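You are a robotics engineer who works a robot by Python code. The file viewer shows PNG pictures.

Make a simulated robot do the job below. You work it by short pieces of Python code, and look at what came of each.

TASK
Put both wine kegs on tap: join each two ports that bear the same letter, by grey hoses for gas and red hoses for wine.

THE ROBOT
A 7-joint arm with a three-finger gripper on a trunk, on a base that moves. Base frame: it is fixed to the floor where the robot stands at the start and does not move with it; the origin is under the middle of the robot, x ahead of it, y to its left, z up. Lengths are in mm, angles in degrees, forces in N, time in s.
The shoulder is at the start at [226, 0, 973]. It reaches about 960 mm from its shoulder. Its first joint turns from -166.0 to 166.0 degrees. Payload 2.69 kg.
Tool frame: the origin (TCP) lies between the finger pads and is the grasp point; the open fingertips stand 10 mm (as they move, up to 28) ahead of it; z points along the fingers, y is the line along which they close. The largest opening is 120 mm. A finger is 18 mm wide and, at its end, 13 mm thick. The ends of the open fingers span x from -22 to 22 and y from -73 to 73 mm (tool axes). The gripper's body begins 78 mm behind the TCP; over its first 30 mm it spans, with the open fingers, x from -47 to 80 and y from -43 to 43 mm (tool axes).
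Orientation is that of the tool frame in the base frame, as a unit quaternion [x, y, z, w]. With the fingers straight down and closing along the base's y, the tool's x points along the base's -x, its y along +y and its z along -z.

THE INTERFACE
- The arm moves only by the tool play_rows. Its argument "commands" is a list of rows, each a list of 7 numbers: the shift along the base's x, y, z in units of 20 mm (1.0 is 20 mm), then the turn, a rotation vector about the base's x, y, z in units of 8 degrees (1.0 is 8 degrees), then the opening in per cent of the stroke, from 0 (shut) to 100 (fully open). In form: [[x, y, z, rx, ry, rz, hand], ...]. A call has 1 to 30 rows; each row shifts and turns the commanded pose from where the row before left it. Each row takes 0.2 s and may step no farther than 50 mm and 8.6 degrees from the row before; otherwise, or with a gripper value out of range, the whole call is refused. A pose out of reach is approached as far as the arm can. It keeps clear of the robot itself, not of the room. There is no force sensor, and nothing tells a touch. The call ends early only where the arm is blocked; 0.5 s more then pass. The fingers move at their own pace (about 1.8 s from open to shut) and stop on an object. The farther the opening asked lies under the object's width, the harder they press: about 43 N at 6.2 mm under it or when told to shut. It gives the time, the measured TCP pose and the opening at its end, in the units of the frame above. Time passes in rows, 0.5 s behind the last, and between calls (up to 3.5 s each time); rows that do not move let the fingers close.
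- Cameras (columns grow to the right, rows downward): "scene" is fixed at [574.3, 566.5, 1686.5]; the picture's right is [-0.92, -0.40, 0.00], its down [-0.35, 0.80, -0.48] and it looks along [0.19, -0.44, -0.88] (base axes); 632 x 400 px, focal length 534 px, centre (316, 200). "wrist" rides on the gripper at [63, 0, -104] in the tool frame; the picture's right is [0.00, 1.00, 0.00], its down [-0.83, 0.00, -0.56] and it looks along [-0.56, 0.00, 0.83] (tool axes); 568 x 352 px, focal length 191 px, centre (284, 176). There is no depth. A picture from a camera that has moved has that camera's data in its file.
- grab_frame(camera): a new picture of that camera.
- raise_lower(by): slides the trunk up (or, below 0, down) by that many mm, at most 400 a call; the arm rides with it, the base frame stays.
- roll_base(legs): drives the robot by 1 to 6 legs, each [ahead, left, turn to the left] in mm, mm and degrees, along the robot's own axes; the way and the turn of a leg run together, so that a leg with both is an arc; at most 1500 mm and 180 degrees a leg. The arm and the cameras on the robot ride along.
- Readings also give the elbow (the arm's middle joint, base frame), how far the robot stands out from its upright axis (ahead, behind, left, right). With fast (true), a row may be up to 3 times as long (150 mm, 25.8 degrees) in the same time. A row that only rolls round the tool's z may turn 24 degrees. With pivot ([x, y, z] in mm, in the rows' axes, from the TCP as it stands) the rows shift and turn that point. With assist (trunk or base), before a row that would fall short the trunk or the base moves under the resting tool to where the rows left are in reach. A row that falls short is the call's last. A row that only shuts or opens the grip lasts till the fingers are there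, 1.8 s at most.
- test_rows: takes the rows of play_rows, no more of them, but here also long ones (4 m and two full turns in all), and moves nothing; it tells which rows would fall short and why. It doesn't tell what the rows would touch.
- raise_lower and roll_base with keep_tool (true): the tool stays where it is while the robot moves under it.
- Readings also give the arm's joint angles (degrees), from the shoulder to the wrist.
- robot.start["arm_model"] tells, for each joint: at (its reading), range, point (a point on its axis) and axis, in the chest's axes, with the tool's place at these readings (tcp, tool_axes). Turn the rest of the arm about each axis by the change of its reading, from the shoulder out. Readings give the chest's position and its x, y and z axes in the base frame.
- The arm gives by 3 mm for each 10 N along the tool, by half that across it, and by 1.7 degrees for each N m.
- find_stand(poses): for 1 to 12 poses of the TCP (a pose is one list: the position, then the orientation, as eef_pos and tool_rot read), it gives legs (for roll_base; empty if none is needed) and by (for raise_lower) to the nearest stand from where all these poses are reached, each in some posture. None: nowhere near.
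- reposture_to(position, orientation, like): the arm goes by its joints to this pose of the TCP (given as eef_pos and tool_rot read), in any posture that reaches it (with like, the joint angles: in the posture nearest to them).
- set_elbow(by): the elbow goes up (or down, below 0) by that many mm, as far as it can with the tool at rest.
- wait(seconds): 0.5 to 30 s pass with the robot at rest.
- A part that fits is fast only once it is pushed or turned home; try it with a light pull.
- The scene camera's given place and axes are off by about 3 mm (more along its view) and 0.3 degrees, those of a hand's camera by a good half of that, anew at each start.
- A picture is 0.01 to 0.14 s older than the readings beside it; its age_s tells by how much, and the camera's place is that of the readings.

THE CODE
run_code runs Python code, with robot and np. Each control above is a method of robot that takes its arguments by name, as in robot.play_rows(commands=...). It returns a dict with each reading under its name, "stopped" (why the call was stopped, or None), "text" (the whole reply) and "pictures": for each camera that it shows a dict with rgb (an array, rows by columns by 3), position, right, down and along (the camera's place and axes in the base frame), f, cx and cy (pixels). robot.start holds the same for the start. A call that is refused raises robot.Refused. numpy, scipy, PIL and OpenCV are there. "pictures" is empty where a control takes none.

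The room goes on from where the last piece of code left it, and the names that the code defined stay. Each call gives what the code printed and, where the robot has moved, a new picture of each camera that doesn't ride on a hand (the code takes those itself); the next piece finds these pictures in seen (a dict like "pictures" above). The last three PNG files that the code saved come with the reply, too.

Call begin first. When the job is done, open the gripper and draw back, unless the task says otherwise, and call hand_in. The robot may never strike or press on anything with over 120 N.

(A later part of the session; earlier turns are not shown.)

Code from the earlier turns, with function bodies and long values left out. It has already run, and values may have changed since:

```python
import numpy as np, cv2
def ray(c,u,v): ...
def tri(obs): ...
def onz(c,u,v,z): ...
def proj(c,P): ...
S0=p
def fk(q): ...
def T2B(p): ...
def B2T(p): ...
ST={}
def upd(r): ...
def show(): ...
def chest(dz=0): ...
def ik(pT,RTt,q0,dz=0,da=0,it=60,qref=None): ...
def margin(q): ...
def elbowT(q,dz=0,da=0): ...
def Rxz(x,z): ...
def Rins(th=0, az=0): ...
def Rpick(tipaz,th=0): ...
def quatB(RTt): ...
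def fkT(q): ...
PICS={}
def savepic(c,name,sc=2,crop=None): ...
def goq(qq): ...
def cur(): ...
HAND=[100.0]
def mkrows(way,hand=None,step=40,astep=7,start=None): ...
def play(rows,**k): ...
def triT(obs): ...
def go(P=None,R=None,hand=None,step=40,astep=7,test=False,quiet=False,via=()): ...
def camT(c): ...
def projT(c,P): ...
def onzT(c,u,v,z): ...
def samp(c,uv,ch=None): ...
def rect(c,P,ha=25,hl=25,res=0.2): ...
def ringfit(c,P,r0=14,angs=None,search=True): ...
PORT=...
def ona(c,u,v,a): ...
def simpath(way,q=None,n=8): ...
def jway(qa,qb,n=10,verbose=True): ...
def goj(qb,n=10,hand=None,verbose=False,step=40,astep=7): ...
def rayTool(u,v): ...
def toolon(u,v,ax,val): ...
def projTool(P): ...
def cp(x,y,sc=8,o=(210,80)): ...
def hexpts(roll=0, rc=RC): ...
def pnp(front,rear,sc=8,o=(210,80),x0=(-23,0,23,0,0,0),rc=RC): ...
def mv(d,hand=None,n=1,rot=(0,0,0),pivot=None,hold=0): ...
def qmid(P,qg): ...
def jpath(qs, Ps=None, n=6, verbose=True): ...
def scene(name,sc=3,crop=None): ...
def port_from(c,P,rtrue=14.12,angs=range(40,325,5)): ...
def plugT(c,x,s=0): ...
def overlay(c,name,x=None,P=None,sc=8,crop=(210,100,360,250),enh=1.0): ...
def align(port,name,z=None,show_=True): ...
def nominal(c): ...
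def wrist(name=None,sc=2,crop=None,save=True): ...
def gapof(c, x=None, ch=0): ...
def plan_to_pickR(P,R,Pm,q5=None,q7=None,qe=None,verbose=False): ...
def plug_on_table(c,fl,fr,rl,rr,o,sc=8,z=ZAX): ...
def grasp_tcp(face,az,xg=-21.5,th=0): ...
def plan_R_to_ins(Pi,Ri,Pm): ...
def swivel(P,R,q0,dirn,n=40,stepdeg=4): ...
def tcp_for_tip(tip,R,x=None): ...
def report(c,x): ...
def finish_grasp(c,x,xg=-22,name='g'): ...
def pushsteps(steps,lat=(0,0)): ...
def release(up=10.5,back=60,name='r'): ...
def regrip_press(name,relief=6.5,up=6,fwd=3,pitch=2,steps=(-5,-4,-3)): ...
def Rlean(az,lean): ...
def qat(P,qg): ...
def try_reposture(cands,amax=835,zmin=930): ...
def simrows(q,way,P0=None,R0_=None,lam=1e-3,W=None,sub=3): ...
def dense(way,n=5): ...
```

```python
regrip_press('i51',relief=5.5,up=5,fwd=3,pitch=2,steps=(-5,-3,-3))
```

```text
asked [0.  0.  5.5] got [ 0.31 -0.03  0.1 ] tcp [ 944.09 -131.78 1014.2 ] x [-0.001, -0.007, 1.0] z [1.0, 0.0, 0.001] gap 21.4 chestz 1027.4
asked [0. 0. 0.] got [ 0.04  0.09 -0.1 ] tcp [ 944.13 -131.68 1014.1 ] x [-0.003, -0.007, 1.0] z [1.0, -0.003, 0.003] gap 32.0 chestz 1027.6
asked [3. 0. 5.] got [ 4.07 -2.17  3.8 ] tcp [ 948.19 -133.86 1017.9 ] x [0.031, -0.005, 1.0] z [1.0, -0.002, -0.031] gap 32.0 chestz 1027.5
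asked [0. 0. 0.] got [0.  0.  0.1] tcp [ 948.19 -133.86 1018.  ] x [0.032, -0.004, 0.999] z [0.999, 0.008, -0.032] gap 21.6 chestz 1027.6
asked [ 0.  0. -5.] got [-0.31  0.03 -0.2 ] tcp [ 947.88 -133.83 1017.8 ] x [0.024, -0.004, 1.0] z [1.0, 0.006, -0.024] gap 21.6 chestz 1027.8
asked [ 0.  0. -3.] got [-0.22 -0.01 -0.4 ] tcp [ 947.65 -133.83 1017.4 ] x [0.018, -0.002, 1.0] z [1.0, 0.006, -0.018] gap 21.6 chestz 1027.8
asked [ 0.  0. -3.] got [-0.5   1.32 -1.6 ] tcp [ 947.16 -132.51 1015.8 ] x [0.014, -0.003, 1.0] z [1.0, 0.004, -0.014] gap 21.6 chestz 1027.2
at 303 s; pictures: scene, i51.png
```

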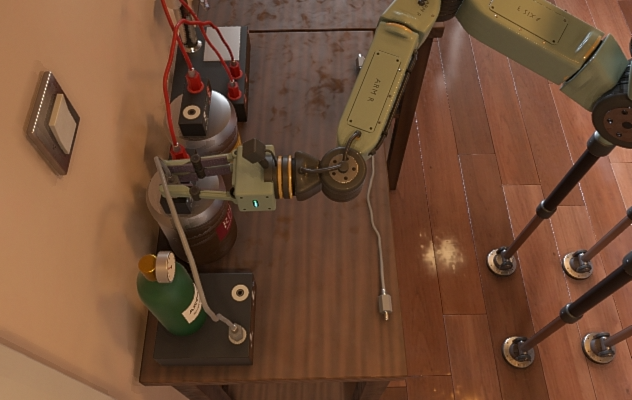

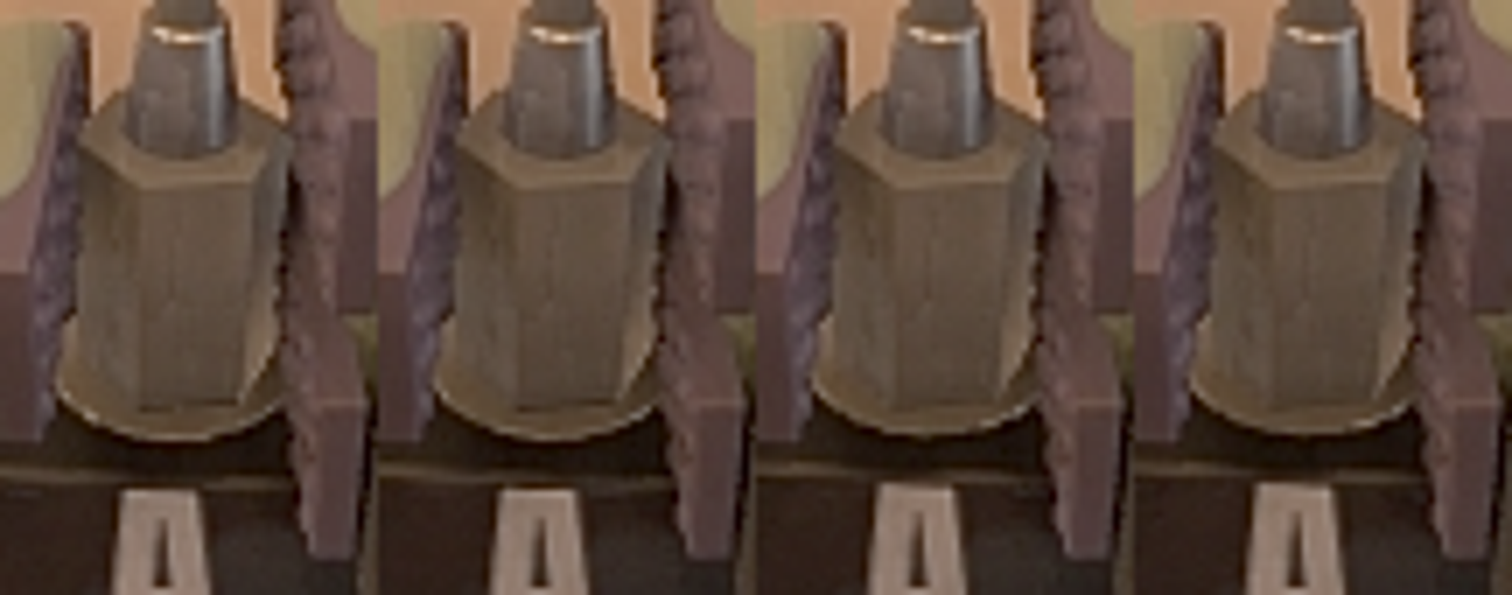

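```python
release(up=10,name='r6')
go((790,-140,1030),Rins(0),step=25)
c=wrist('i52',2)
f=onzT(S0,386.5,311,789);print(f)
P,R=grasp_tcp((f[0],f[1],789),90,xg=-22)
way=[((750,-110,1000),Rins(25,15)),(P+[0,0,70],R)]
simpath(way)
rows=mkrows(way,hand=30);HAND[0]=30;t=robot.test_rows(commands=rows[:30])['text'];print(len(rows),t)
if 'every row' in t:
    play(rows);show();go(P+[0,0,30],R,step=20);c=wrist('p32',8,(210,80,360,230))
```

```text
asked [ 0.  0. 10.] got [ 0.41 -0.07  0.1 ] tcp [ 947.56 -132.58 1015.9 ] x [0.027, -0.003, 1.0] z [1.0, 0.008, -0.027] gap 21.6 chestz 1027.3
asked [0.  0.  1.8] got [-0.37 -0.82  0.5 ] tcp [ 947.19 -133.4  1016.4 ] x [0.032, -0.005, 0.999] z [0.999, 0.006, -0.032] gap 21.6 chestz 1027.4
asked [ 0.  0. -2.] got [-0.04 -0.09  0.  ] tcp [ 947.15 -133.49 1016.4 ] x [0.032, -0.005, 0.999] z [0.999, 0.009, -0.032] gap 21.6 chestz 1027.4
asked [0. 0. 0.] got [-1.28 -0.41  0.  ] tcp [ 945.87 -133.9  1016.4 ] x [0.036, -0.008, 0.999] z [0.999, 0.005, -0.036] gap 36.4 chestz 1027.5
asked [-60.   0.   2.] got [-58.23  -1.04   3.4 ] tcp [ 887.64 -134.94 1019.8 ] x [0.033, -0.007, 0.999] z [0.999, 0.005, -0.033] gap 36.4 chestz 1030.7
t 309.4 tcpT [ 790.46 -139.28 1030.2 ] x [-0.0, 0.0, 1.0] z [1.0, -0.001, -0.0] gap 36.4 
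 q [46.2, 107.8, -96.8, 136.4, 6.8, -87.2, -72.5] elbowT [ 499.9  -484.26 1134.6 ] base [119.3, -222.7, 23.3] chestz 1026.2
[630.36   3.02 789.  ]
[ 750. -110. 1000.] [ 56. 113. -84. 138.  41. -62. -88.] 0.0 elb [ 452.05 -507.79 1170.89] wr [ 543.95 -165.26 1099.49]
[630.36 -18.98 878.  ] [ 24.  94. -79. 112.  98. -98.  -2.] 0.0 elb [ 580.81 -372.74 1056.43] wr [ 630.32  -18.95 1113.48]
22 every row is in reach
t 314.2 tcpT [628.7  -17.81 876.6 ] x [-0.0, -1.0, 0.003] z [-0.005, -0.003, -1.0] gap 36.4 
 q [24.3, 97.4, -82.0, 111.7, 100.1, -94.8, -2.6] elbowT [ 578.98 -370.69 1078.1 ] base [119.3, -222.6, 23.3] chestz 1024.9
t 315.0 tcpT [632.1  -20.23 837.7 ] x [-0.0, -1.0, -0.006] z [0.006, 0.006, -1.0] gap 36.4 
 q [25.2, 94.1, -85.4, 113.4, 95.3, -92.2, -2.5] elbowT [ 579.72 -379.7  1052.3 ] base [119.3, -222.6, 23.3] chestz 1024.9
at 315 s; pictures: scene, r6a.png, i52.png, p32.png
```

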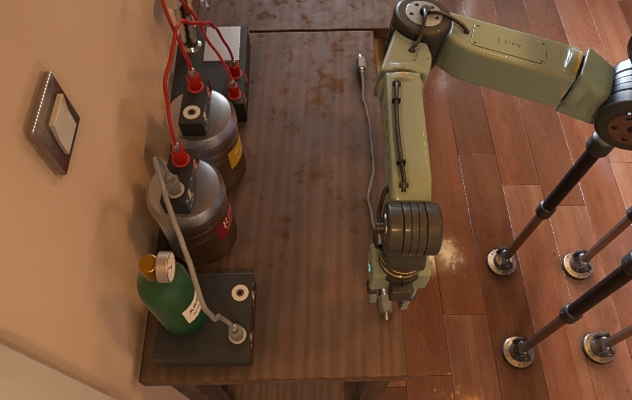

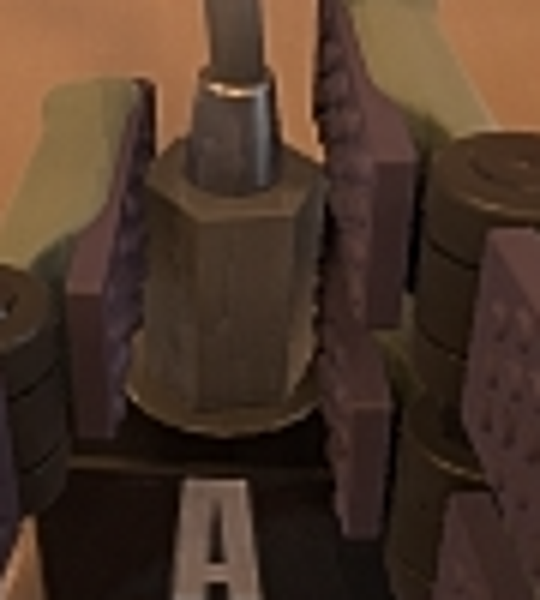

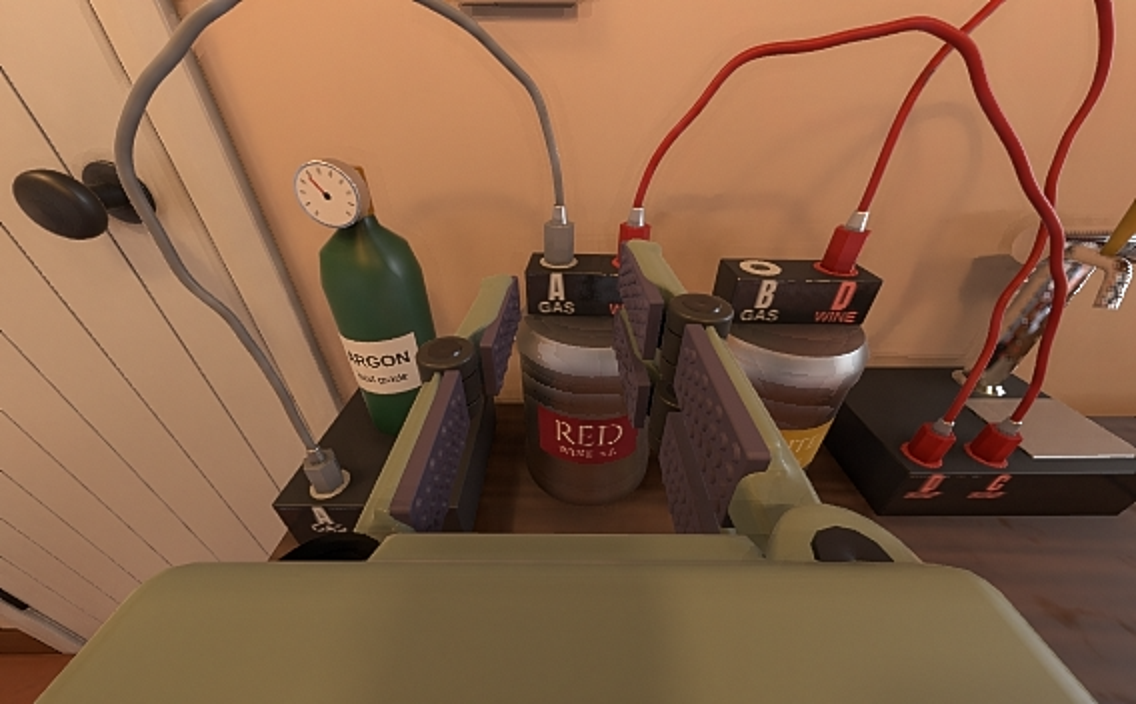

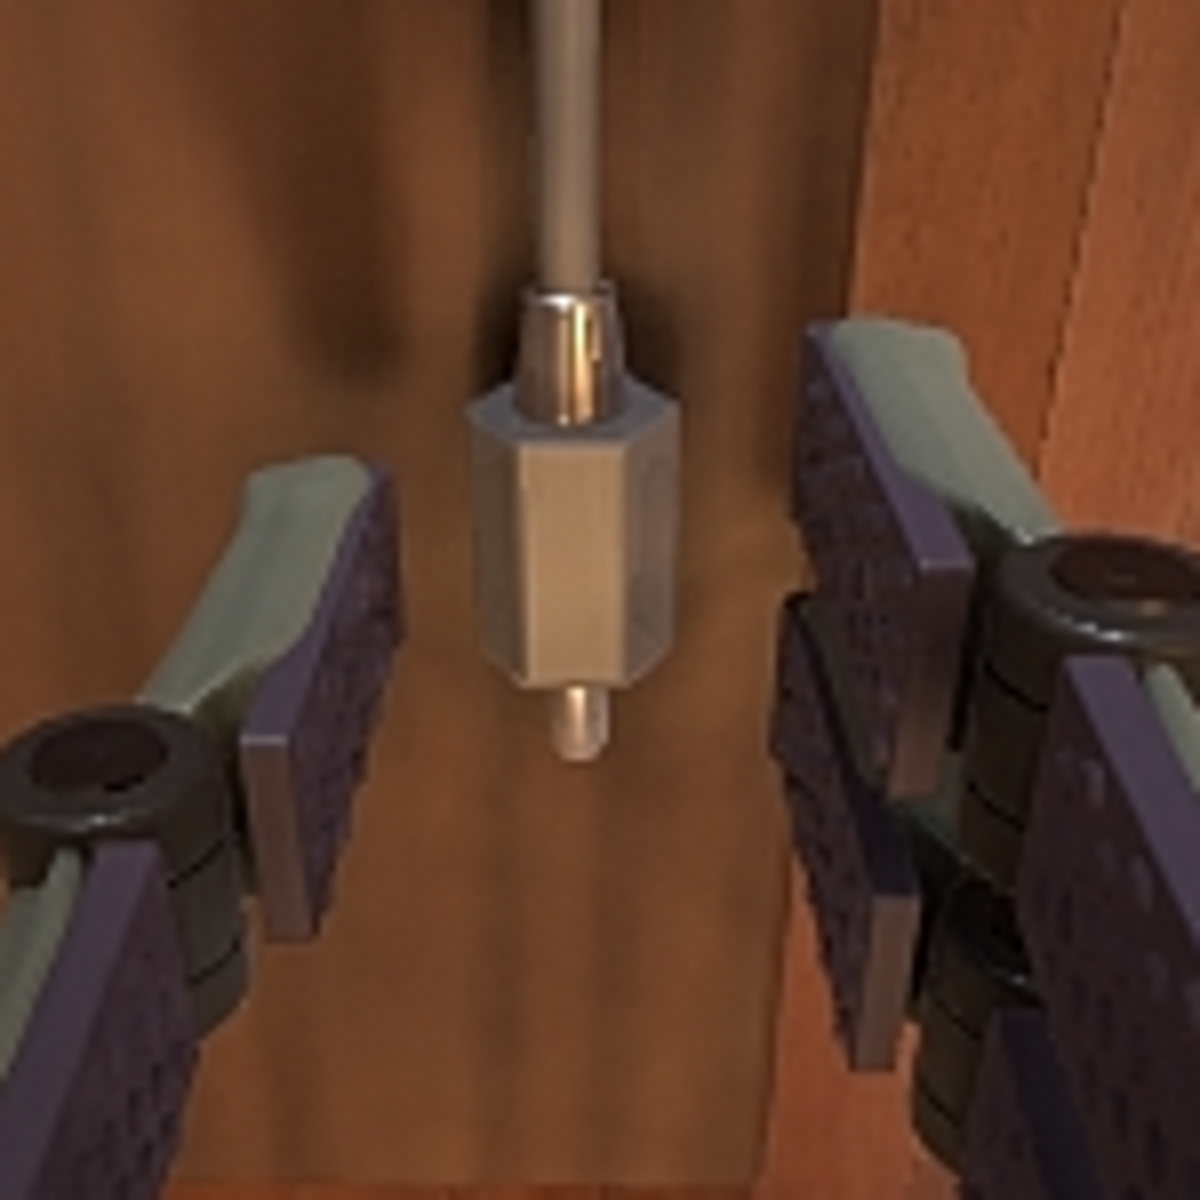

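```python
x,e=pnp({0:(481,652),1:(527,686),2:(626,685),3:(674,646)},{0:(465,412),1:(518,445),2:(626,441),3:(682,403)},x0=(-20,0,45,0,0,0));print(x,e);f,ax=report(c,x)
az=np.degrees(np.arctan2(-ax[1],-ax[0]))
P,R=grasp_tcp((f[0],f[1],789),az,xg=-22)
go(P+[0,0,11],R,step=12)
c=wrist('p33',8,(210,80,360,230))
```

```text
[-22.62  -1.65  48.69   0.72  -1.55  -0.89] 0.27782897513655697
face [634.03   2.68 789.16] tip az 90.9 rear-up pitch -1.9 roll 0.7
t 315.8 tcpT [633.38 -17.41 820.  ] x [0.016, -1.0, 0.003] z [-0.005, -0.003, -1.0] gap 36.4 
 q [24.3, 93.5, -87.7, 112.4, 94.3, -91.0, -3.6] elbowT [ 583.07 -373.53 1048.5 ] base [119.3, -222.6, 23.3] chestz 1024.7
at 316 s; pictures: scene, p33.png
```

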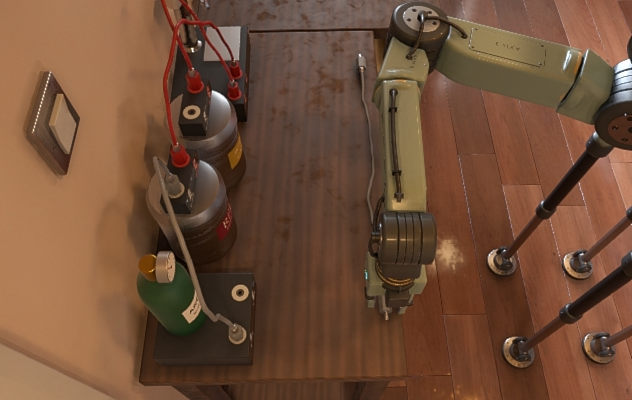

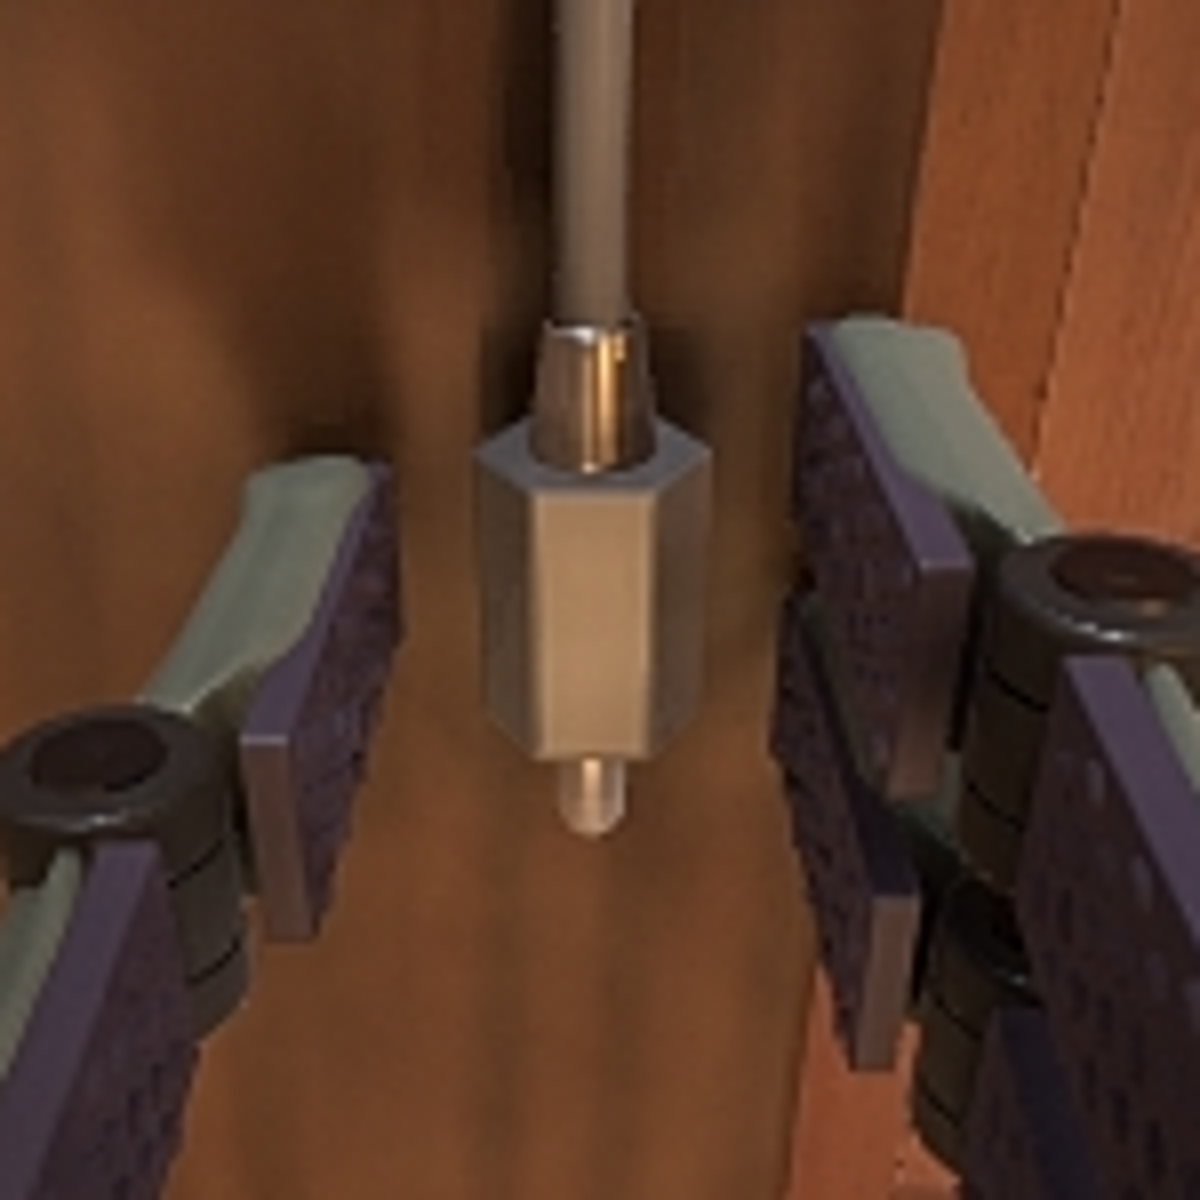

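```python
x,e=pnp({0:(485,709),1:(537,756),2:(647,756),3:(699,711)},{0:(474,453),1:(532,492),2:(653,492),3:(712,453)},x0=(-20,0,30,0,0,0));print(x,e)
c=finish_grasp(c,x,xg=-21.5,name='p34')
```

```text
[-20.67   0.02  31.92  -0.19  -1.6    0.13] 0.15087988968276947
face [632.89   2.23 789.5 ] move [ -0.04  -1.8  -14.5 ]
asked [ -0.04  -1.8  -14.5 ] got [ -0.85  -2.36 -10.6 ] tcp [632.53 -19.77 809.4 ] x [0.013, -1.0, 0.001] z [-0.002, -0.001, -1.0] gap 36.4 chestz 1024.9
asked [0. 0. 0.] got [-0.36 -0.06 -0.3 ] tcp [632.17 -19.82 809.1 ] x [0.016, -1.0, -0.002] z [-0.001, 0.002, -1.0] gap 21.7 chestz 1024.8
asked [ 0.  0. 25.] got [ 2.49  0.41 22.8 ] tcp [634.66 -19.42 831.9 ] x [0.016, -1.0, -0.002] z [-0.001, 0.002, -1.0] gap 21.7 chestz 1024.7
at 320 s; pictures: scene, p34.png
```

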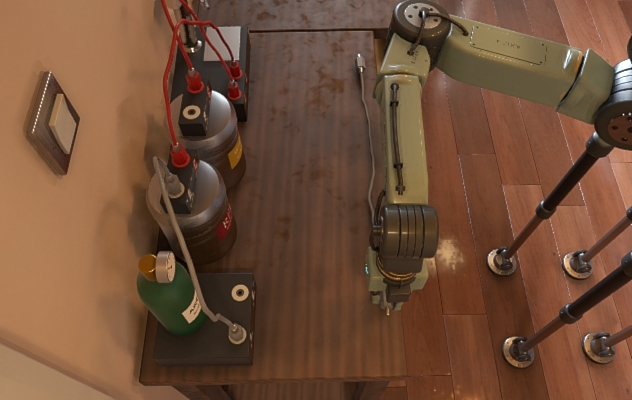

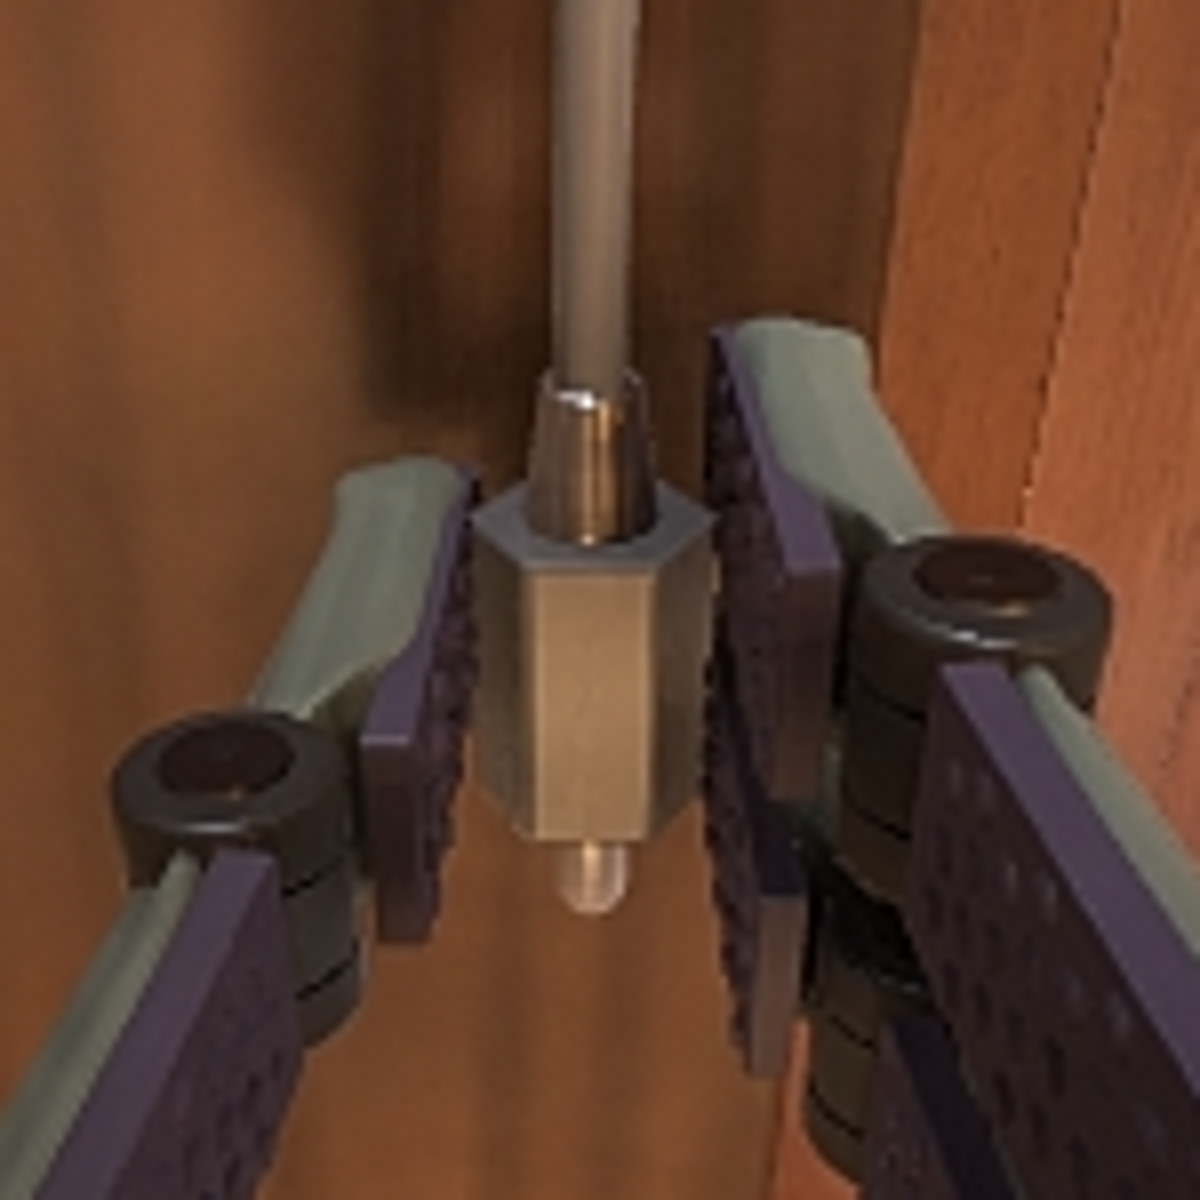

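```python
GR,e=pnp({0:(476,785),1:(534,839),2:(648,838),3:(703,785)},{0:(468,520),1:(528,572),2:(655,571),3:(717,519)},x0=(-22,0,20,0,0,0));print(GR,e)
way=[((700,-10,865),Rpick(97,0)),((790,-22,903),Rins(0,0))]
simpath(way)
rows=mkrows(way,step=18,astep=5);t=robot.test_rows(commands=rows[:30])['text'];print(len(rows),t)
if 'every row' in t:
    play(rows);show();c=wrist('i53',2)
```

```text
[-22.44  -0.18  20.82   0.41  -0.49   0.26] 0.2579952374286264
[700. -10. 865.] [ 21.  96. -84.  99.  97. -95. -19.] 0.0 elb [ 588.27 -352.29 1064.29] wr [ 699.89  -10.08 1100.42]
[790. -22. 903.] [   4.  119. -134.  123.   17.  -98.  -39.] 0.0 elb [ 570.02 -255.37 1179.03] wr [554.61 -22.09 902.99]
29 every row is in reach
t 326.4 tcpT [789.81 -22.59 901.4 ] x [-0.005, 0.004, 1.0] z [1.0, -0.001, 0.005] gap 21.7 
 q [13.2, 108.5, -123.0, 122.9, 7.1, -100.8, -52.1] elbowT [ 588.49 -308.57 1118.7 ] base [119.4, -222.6, 23.3] chestz 1022.6
at 327 s; pictures: scene, i53.png
```

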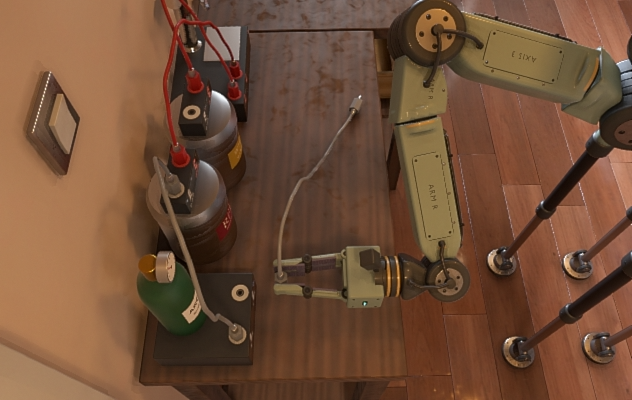

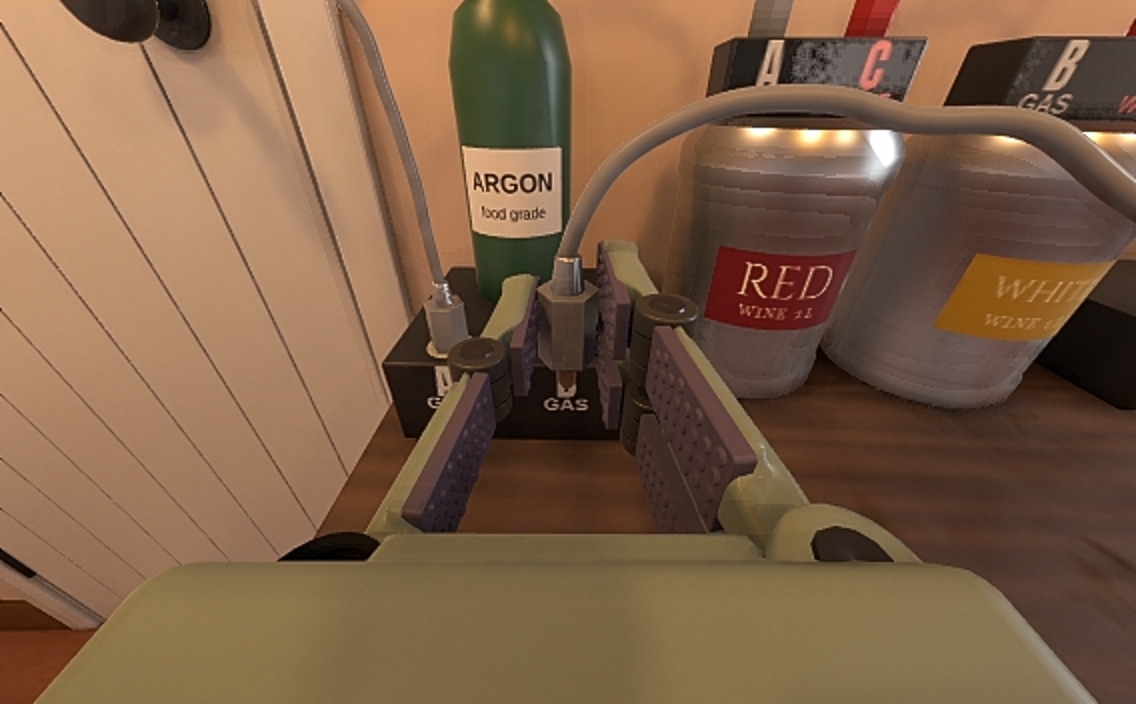

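```python
R=Rins(0.5,0);P=tcp_for_tip(np.array(PORT['gB'])+[0,0,13],R);print(P)
go(P,R,step=8,via=[(P+[-20,0,5],R)],test=True)
d=align(PORT['gB'],'i54')
```

```text
[858.64 -22.25 888.62]
t 329.3 tcpT [857.12 -22.6  888.8 ] x [0.014, -0.0, 1.0] z [1.0, -0.001, -0.014] gap 21.7 
 q [15.2, 103.8, -121.3, 111.6, 3.7, -90.3, -56.2] elbowT [ 589.73 -320.11 1091.2 ] base [119.3, -222.6, 23.3] chestz 1022.2
ring on z [879.13 -22.73 838.  ] r 14.14 n 44 sd 0.12 -> by size [878.92 -22.73 838.2 ]
tip [877.27 -22.37 851.07] axis [ 0.02 -0.    1.  ] port-tip [  1.86  -0.37 -13.07]
at 329 s; pictures: scene, i54.png
```

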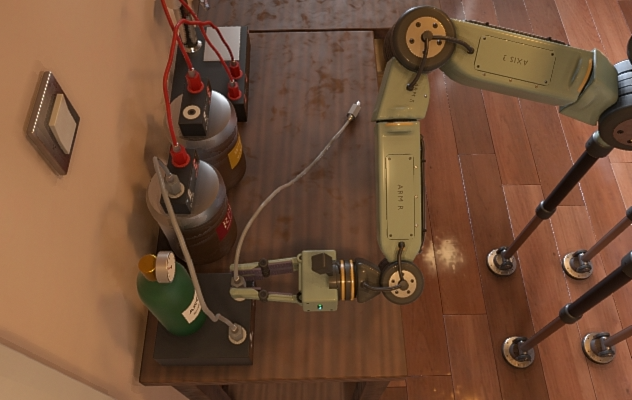

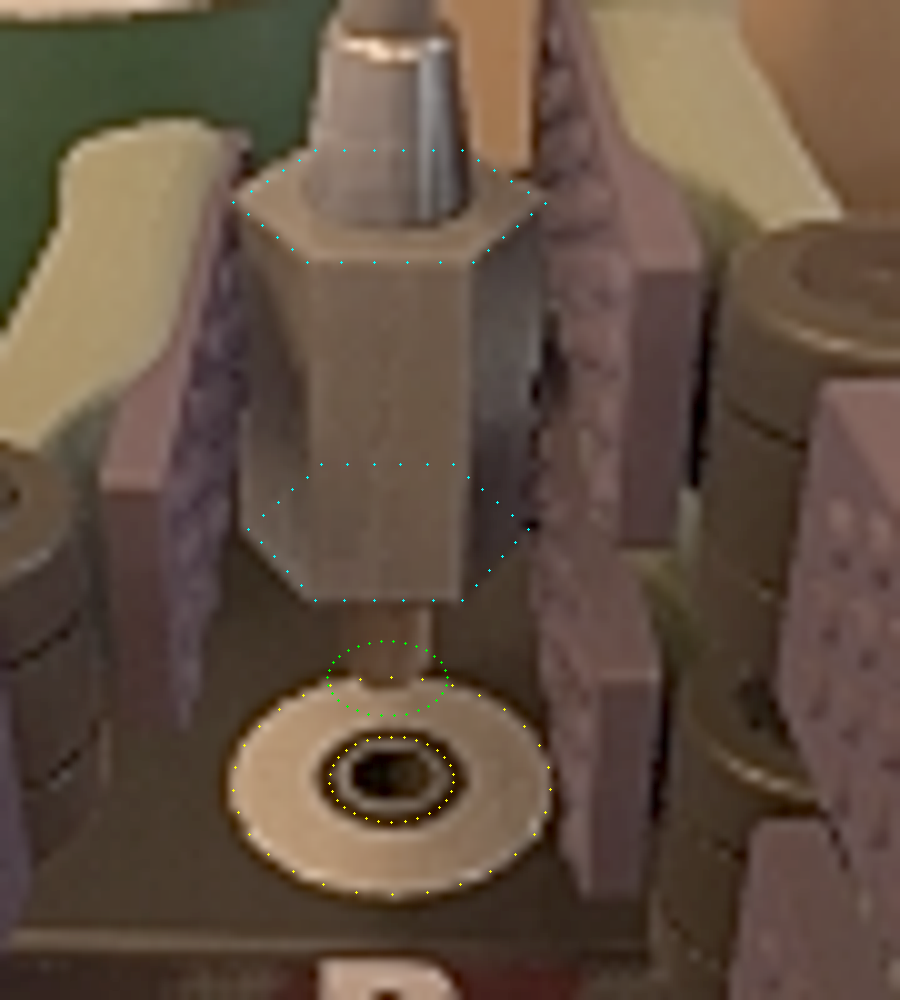

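```python
mv((2.9,-0.4,-10),n=4,hold=2)
d=align(PORT['gB'],'i55')
```

```text
asked [  2.9  -0.4 -10. ] got [  2.66  -0.44 -10.1 ] tcp [859.78 -23.03 878.7 ] x [0.012, 0.0, 1.0] z [1.0, -0.004, -0.012] gap 21.7 chestz 1022.2
ring on z [879.2  -22.97 838.  ] r 14.34 n 38 sd 0.13 -> by size [877.31 -22.96 839.62]
tip [880.03 -22.88 841.02] axis [ 0.02 -0.    1.  ] port-tip [-0.83 -0.09 -3.02]
at 331 s; pictures: scene, i55.png
```

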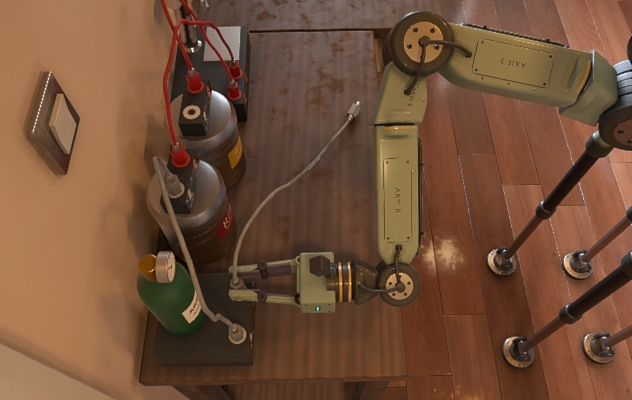

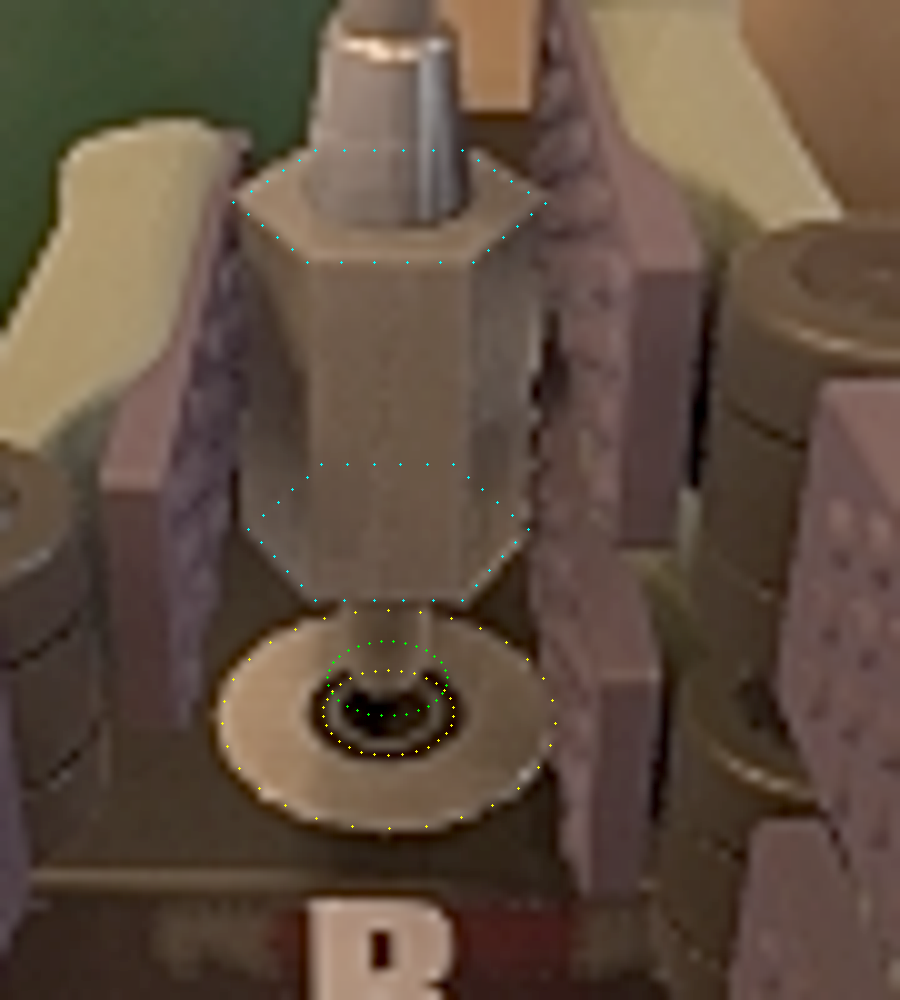

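```python
mv((0,0,-8),n=5,hold=2)
d=align(PORT['gB'],'i56');print(gapof(PICS['i56']))
```

```text
asked [ 0.  0. -8.] got [ 2.57  0.59 -8.2 ] tcp [862.35 -22.45 870.5 ] x [0.011, 0.002, 1.0] z [1.0, -0.003, -0.011] gap 21.7 chestz 1022.3
ring on z [880.01 -22.24 838.  ] r 14.2 n 25 sd 0.13 -> by size [879.29 -22.24 838.58]
tip [882.64 -22.33 832.85] axis [ 0.02 -0.    1.  ] port-tip [-2.63  0.09  5.15]
[12.5 12.4 23.4 12.5 12.5]
at 332 s; pictures: scene, i56.png
```

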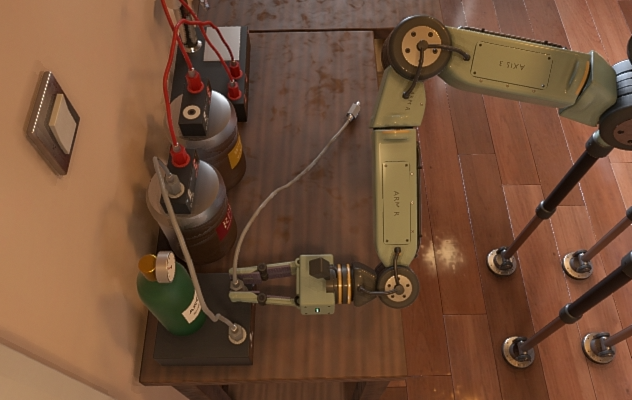

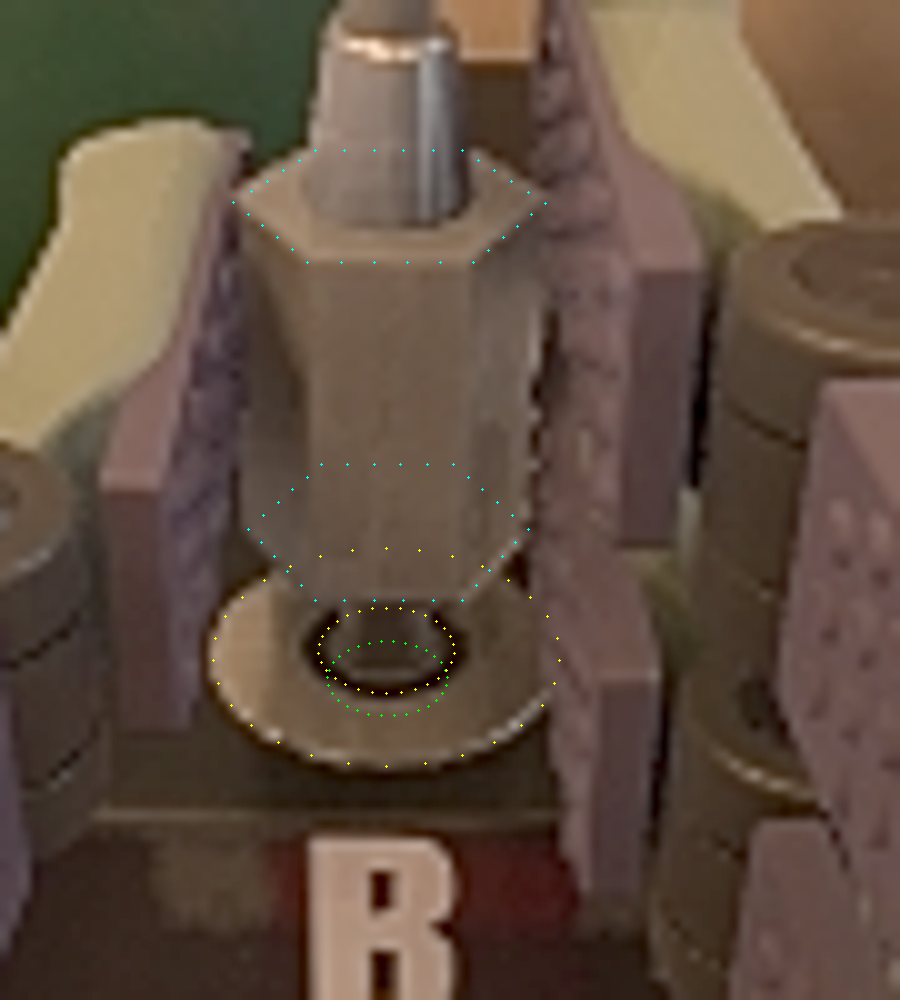

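```python
pushsteps((-4,-4,-4,-3.5))
d=align(PORT['gB'],'i57')
```

```text
asked [ 0.  0. -4.] got [-1.08  0.27 -2.8 ] tcp [861.27 -22.17 867.7 ] x [0.004, 0.0, 1.0] z [1.0, -0.006, -0.004] gap 21.7 chestz 1022.3
   gap [10.5 11.  21.3 -2.9 10.5]
asked [ 0.  0. -4.] got [-0.45 -0.02 -1.8 ] tcp [860.82 -22.19 865.9 ] x [0.005, 0.003, 1.0] z [1.0, -0.006, -0.005] gap 21.7 chestz 1022.4
   gap [ 7.6  7.4  7.   7.4 -3.3]
asked [ 0.  0. -4.] got [ 0.46 -1.64 -2.4 ] tcp [861.28 -23.83 863.5 ] x [-0.001, 0.0, 1.0] z [1.0, -0.004, 0.001] gap 21.7 chestz 1023.0
   gap [ 5.7  5.5 16.  22.7  5.6]
asked [ 0.   0.  -3.5] got [-0.25  0.66 -0.7 ] tcp [861.03 -23.17 862.8 ] x [-0.0, 0.004, 1.0] z [1.0, -0.006, 0.0] gap 21.7 chestz 1028.3
   gap [ 2.8  3.5 22.3  3.5  2.9]
tip [881.74 -23.2  825.37] axis [ 0.01 -0.    1.  ] port-tip None
at 335 s; pictures: scene, i57.png
```

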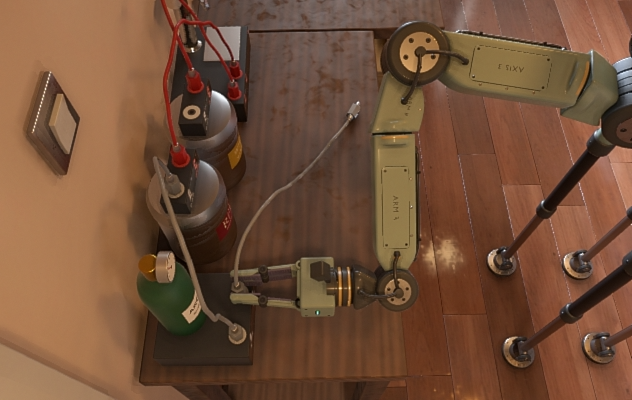

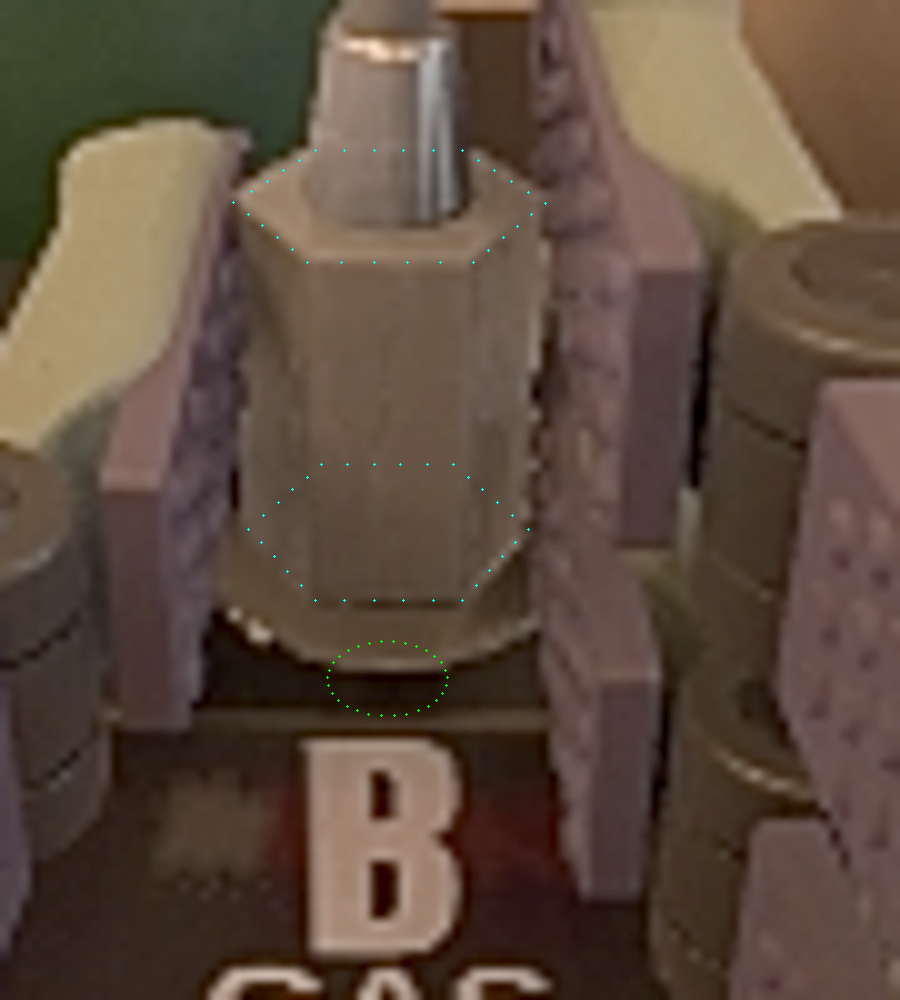

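```python
regrip_press('i58',relief=6.5,up=7,fwd=3,pitch=3,steps=(-5,-4,-2.5,-2))
```

```text
asked [0.  0.  6.5] got [0.26 0.1  0.2 ] tcp [861.3  -23.07 863.  ] x [0.009, 0.008, 1.0] z [1.0, -0.003, -0.009] gap 21.7 chestz 1026.9
asked [0. 0. 0.] got [-2.03  1.58 -1.6 ] tcp [859.27 -21.49 861.4 ] x [0.015, -0.002, 1.0] z [1.0, -0.003, -0.016] gap 32.1 chestz 1027.2
asked [3. 0. 7.] got [ 3.28 -1.49  8.  ] tcp [862.55 -22.97 869.4 ] x [0.065, -0.002, 0.998] z [0.998, 0.005, -0.065] gap 32.1 chestz 1027.2
asked [0. 0. 0.] got [ 0.45  0.02 -0.2 ] tcp [863.   -22.96 869.2 ] x [0.065, -0.002, 0.998] z [0.998, 0.005, -0.065] gap 21.8 chestz 1027.2
asked [ 0.  0. -5.] got [-0.31 -0.19 -0.3 ] tcp [862.69 -23.15 868.9 ] x [0.053, -0.004, 0.999] z [0.999, 0.003, -0.053] gap 21.8 chestz 1028.7
asked [ 0.  0. -4.] got [-0.94 -0.12 -3.  ] tcp [861.75 -23.27 865.9 ] x [0.05, -0.003, 0.999] z [0.999, 0.003, -0.05] gap 21.8 chestz 1028.6
asked [ 0.   0.  -2.5] got [-0.09  0.04 -0.1 ] tcp [861.66 -23.23 865.8 ] x [0.047, -0.003, 0.999] z [0.999, 0.003, -0.047] gap 21.8 chestz 1028.7
asked [ 0.  0. -2.] got [-0.04 -0.09  0.  ] tcp [861.62 -23.32 865.8 ] x [0.043, -0.002, 0.999] z [0.999, 0.0, -0.043] gap 21.8 chestz 1027.7
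at 341 s; pictures: scene, i58.png
```

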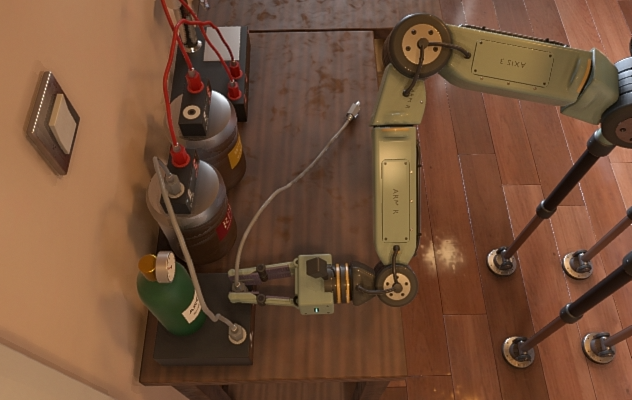

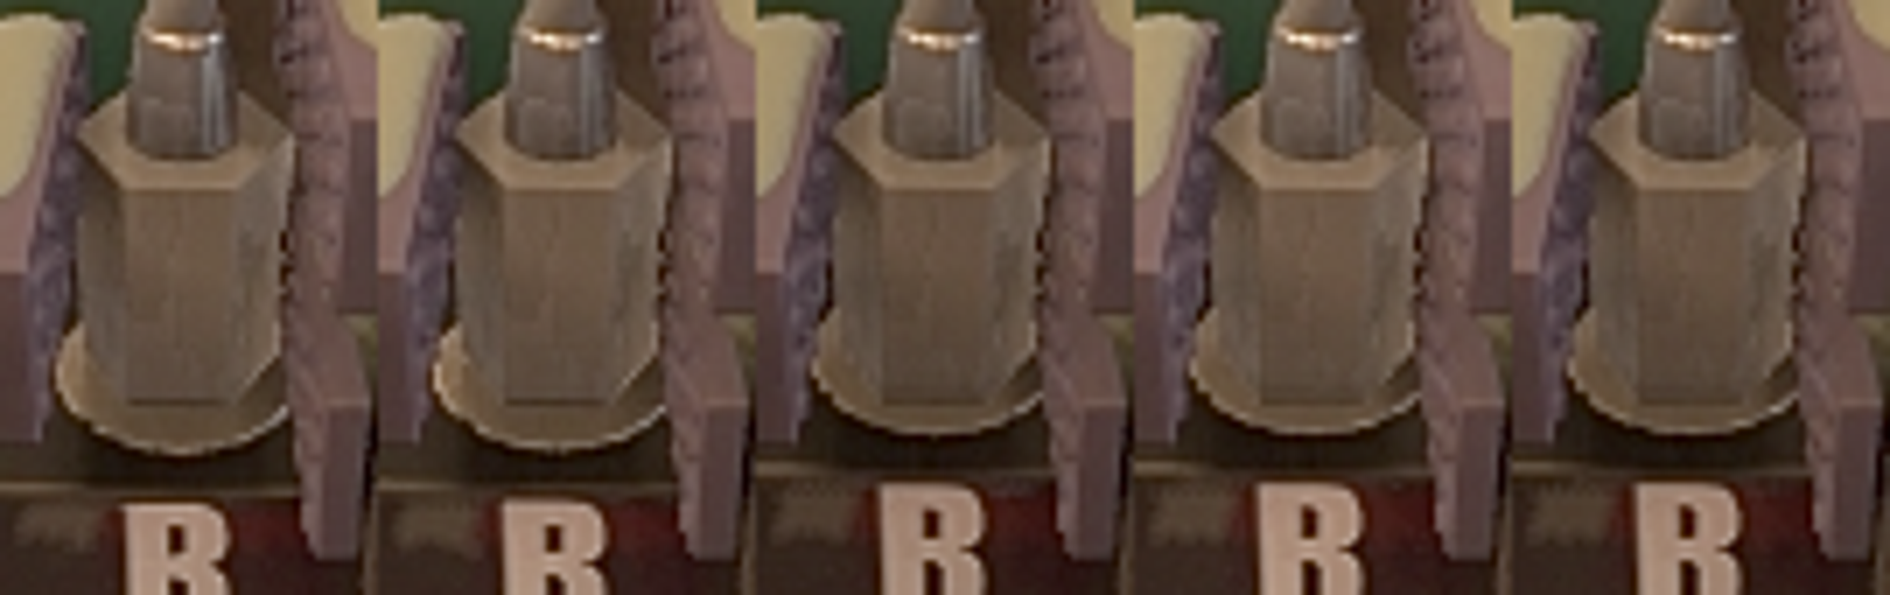

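```python
import inspect
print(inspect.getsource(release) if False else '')
release(up=10.3,name='r7')
show()
```

```text
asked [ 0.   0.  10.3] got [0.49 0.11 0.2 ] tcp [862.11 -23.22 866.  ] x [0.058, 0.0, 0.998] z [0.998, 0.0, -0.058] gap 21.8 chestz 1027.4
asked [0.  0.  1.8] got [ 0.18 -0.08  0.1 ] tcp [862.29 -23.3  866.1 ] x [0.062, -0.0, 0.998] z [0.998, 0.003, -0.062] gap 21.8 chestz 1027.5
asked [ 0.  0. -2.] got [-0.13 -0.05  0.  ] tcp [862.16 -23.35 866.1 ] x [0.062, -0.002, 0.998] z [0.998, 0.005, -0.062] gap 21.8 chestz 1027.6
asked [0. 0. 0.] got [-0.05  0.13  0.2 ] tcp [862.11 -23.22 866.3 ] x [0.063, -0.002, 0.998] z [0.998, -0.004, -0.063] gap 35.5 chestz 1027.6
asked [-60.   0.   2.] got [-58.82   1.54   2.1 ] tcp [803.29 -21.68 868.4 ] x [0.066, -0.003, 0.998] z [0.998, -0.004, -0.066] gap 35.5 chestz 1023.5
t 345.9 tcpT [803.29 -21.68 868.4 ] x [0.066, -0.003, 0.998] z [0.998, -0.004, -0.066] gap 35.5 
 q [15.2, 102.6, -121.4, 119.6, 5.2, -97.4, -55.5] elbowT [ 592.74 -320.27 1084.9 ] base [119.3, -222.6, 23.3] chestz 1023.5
at 346 s; pictures: scene, r7a.png
```

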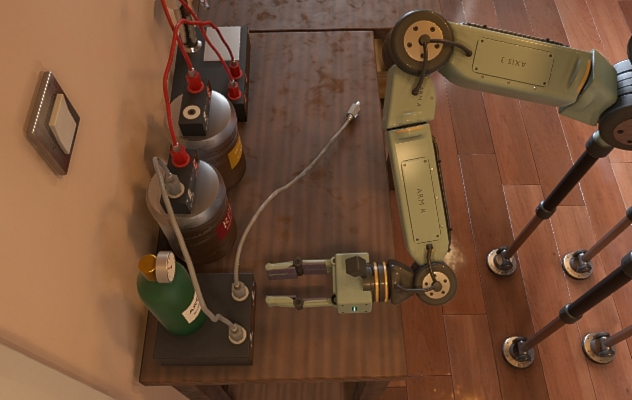

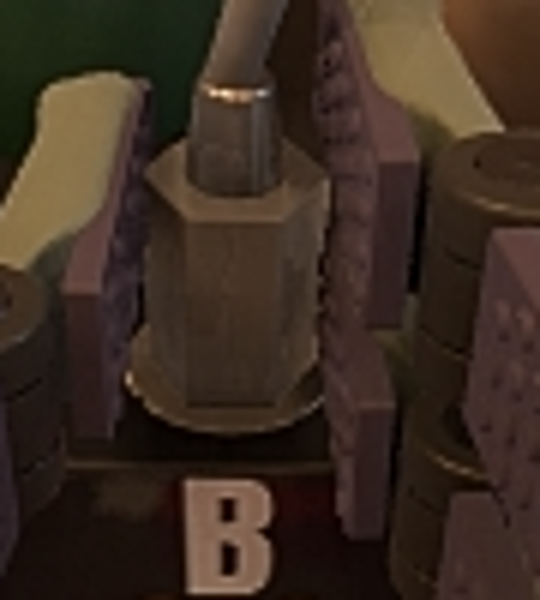

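```python
c=scene('s80',8,(330,85,380,135))
```

```text
at 346 s; pictures: s80.png
```

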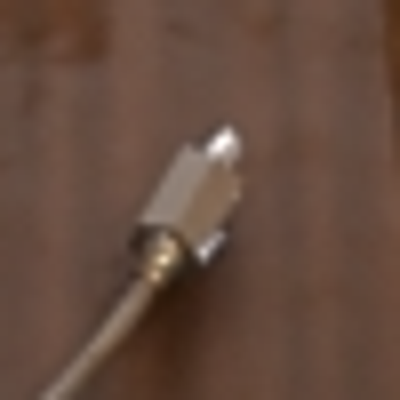

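```python
def sp(x,y): return (330+x/8-0.5,85+y/8-0.5)
for nm,xy in (('rear',(160,243)),('front',(212,168)),('tip',(228,132))):
    print(nm,onzT(c,*sp(*xy),790))
rear=onzT(c,*sp(160,243),790);front=onzT(c,*sp(212,168),790)
d=front-rear;az=np.degrees(np.arctan2(d[1],d[0]));print(az,np.linalg.norm(d))
print(ST['joint angles'])
```

```text
rear [ 673.14 -420.1   790.  ]
front [ 658.1  -444.77  790.  ]
tip [ 653.15 -456.85  790.  ]
-121.37327919911783 28.8963264738269
[15.2, 102.6, -121.4, 119.6, 5.2, -97.4, -55.5]
at 346 s; pictures: none, as the robot has not moved
```

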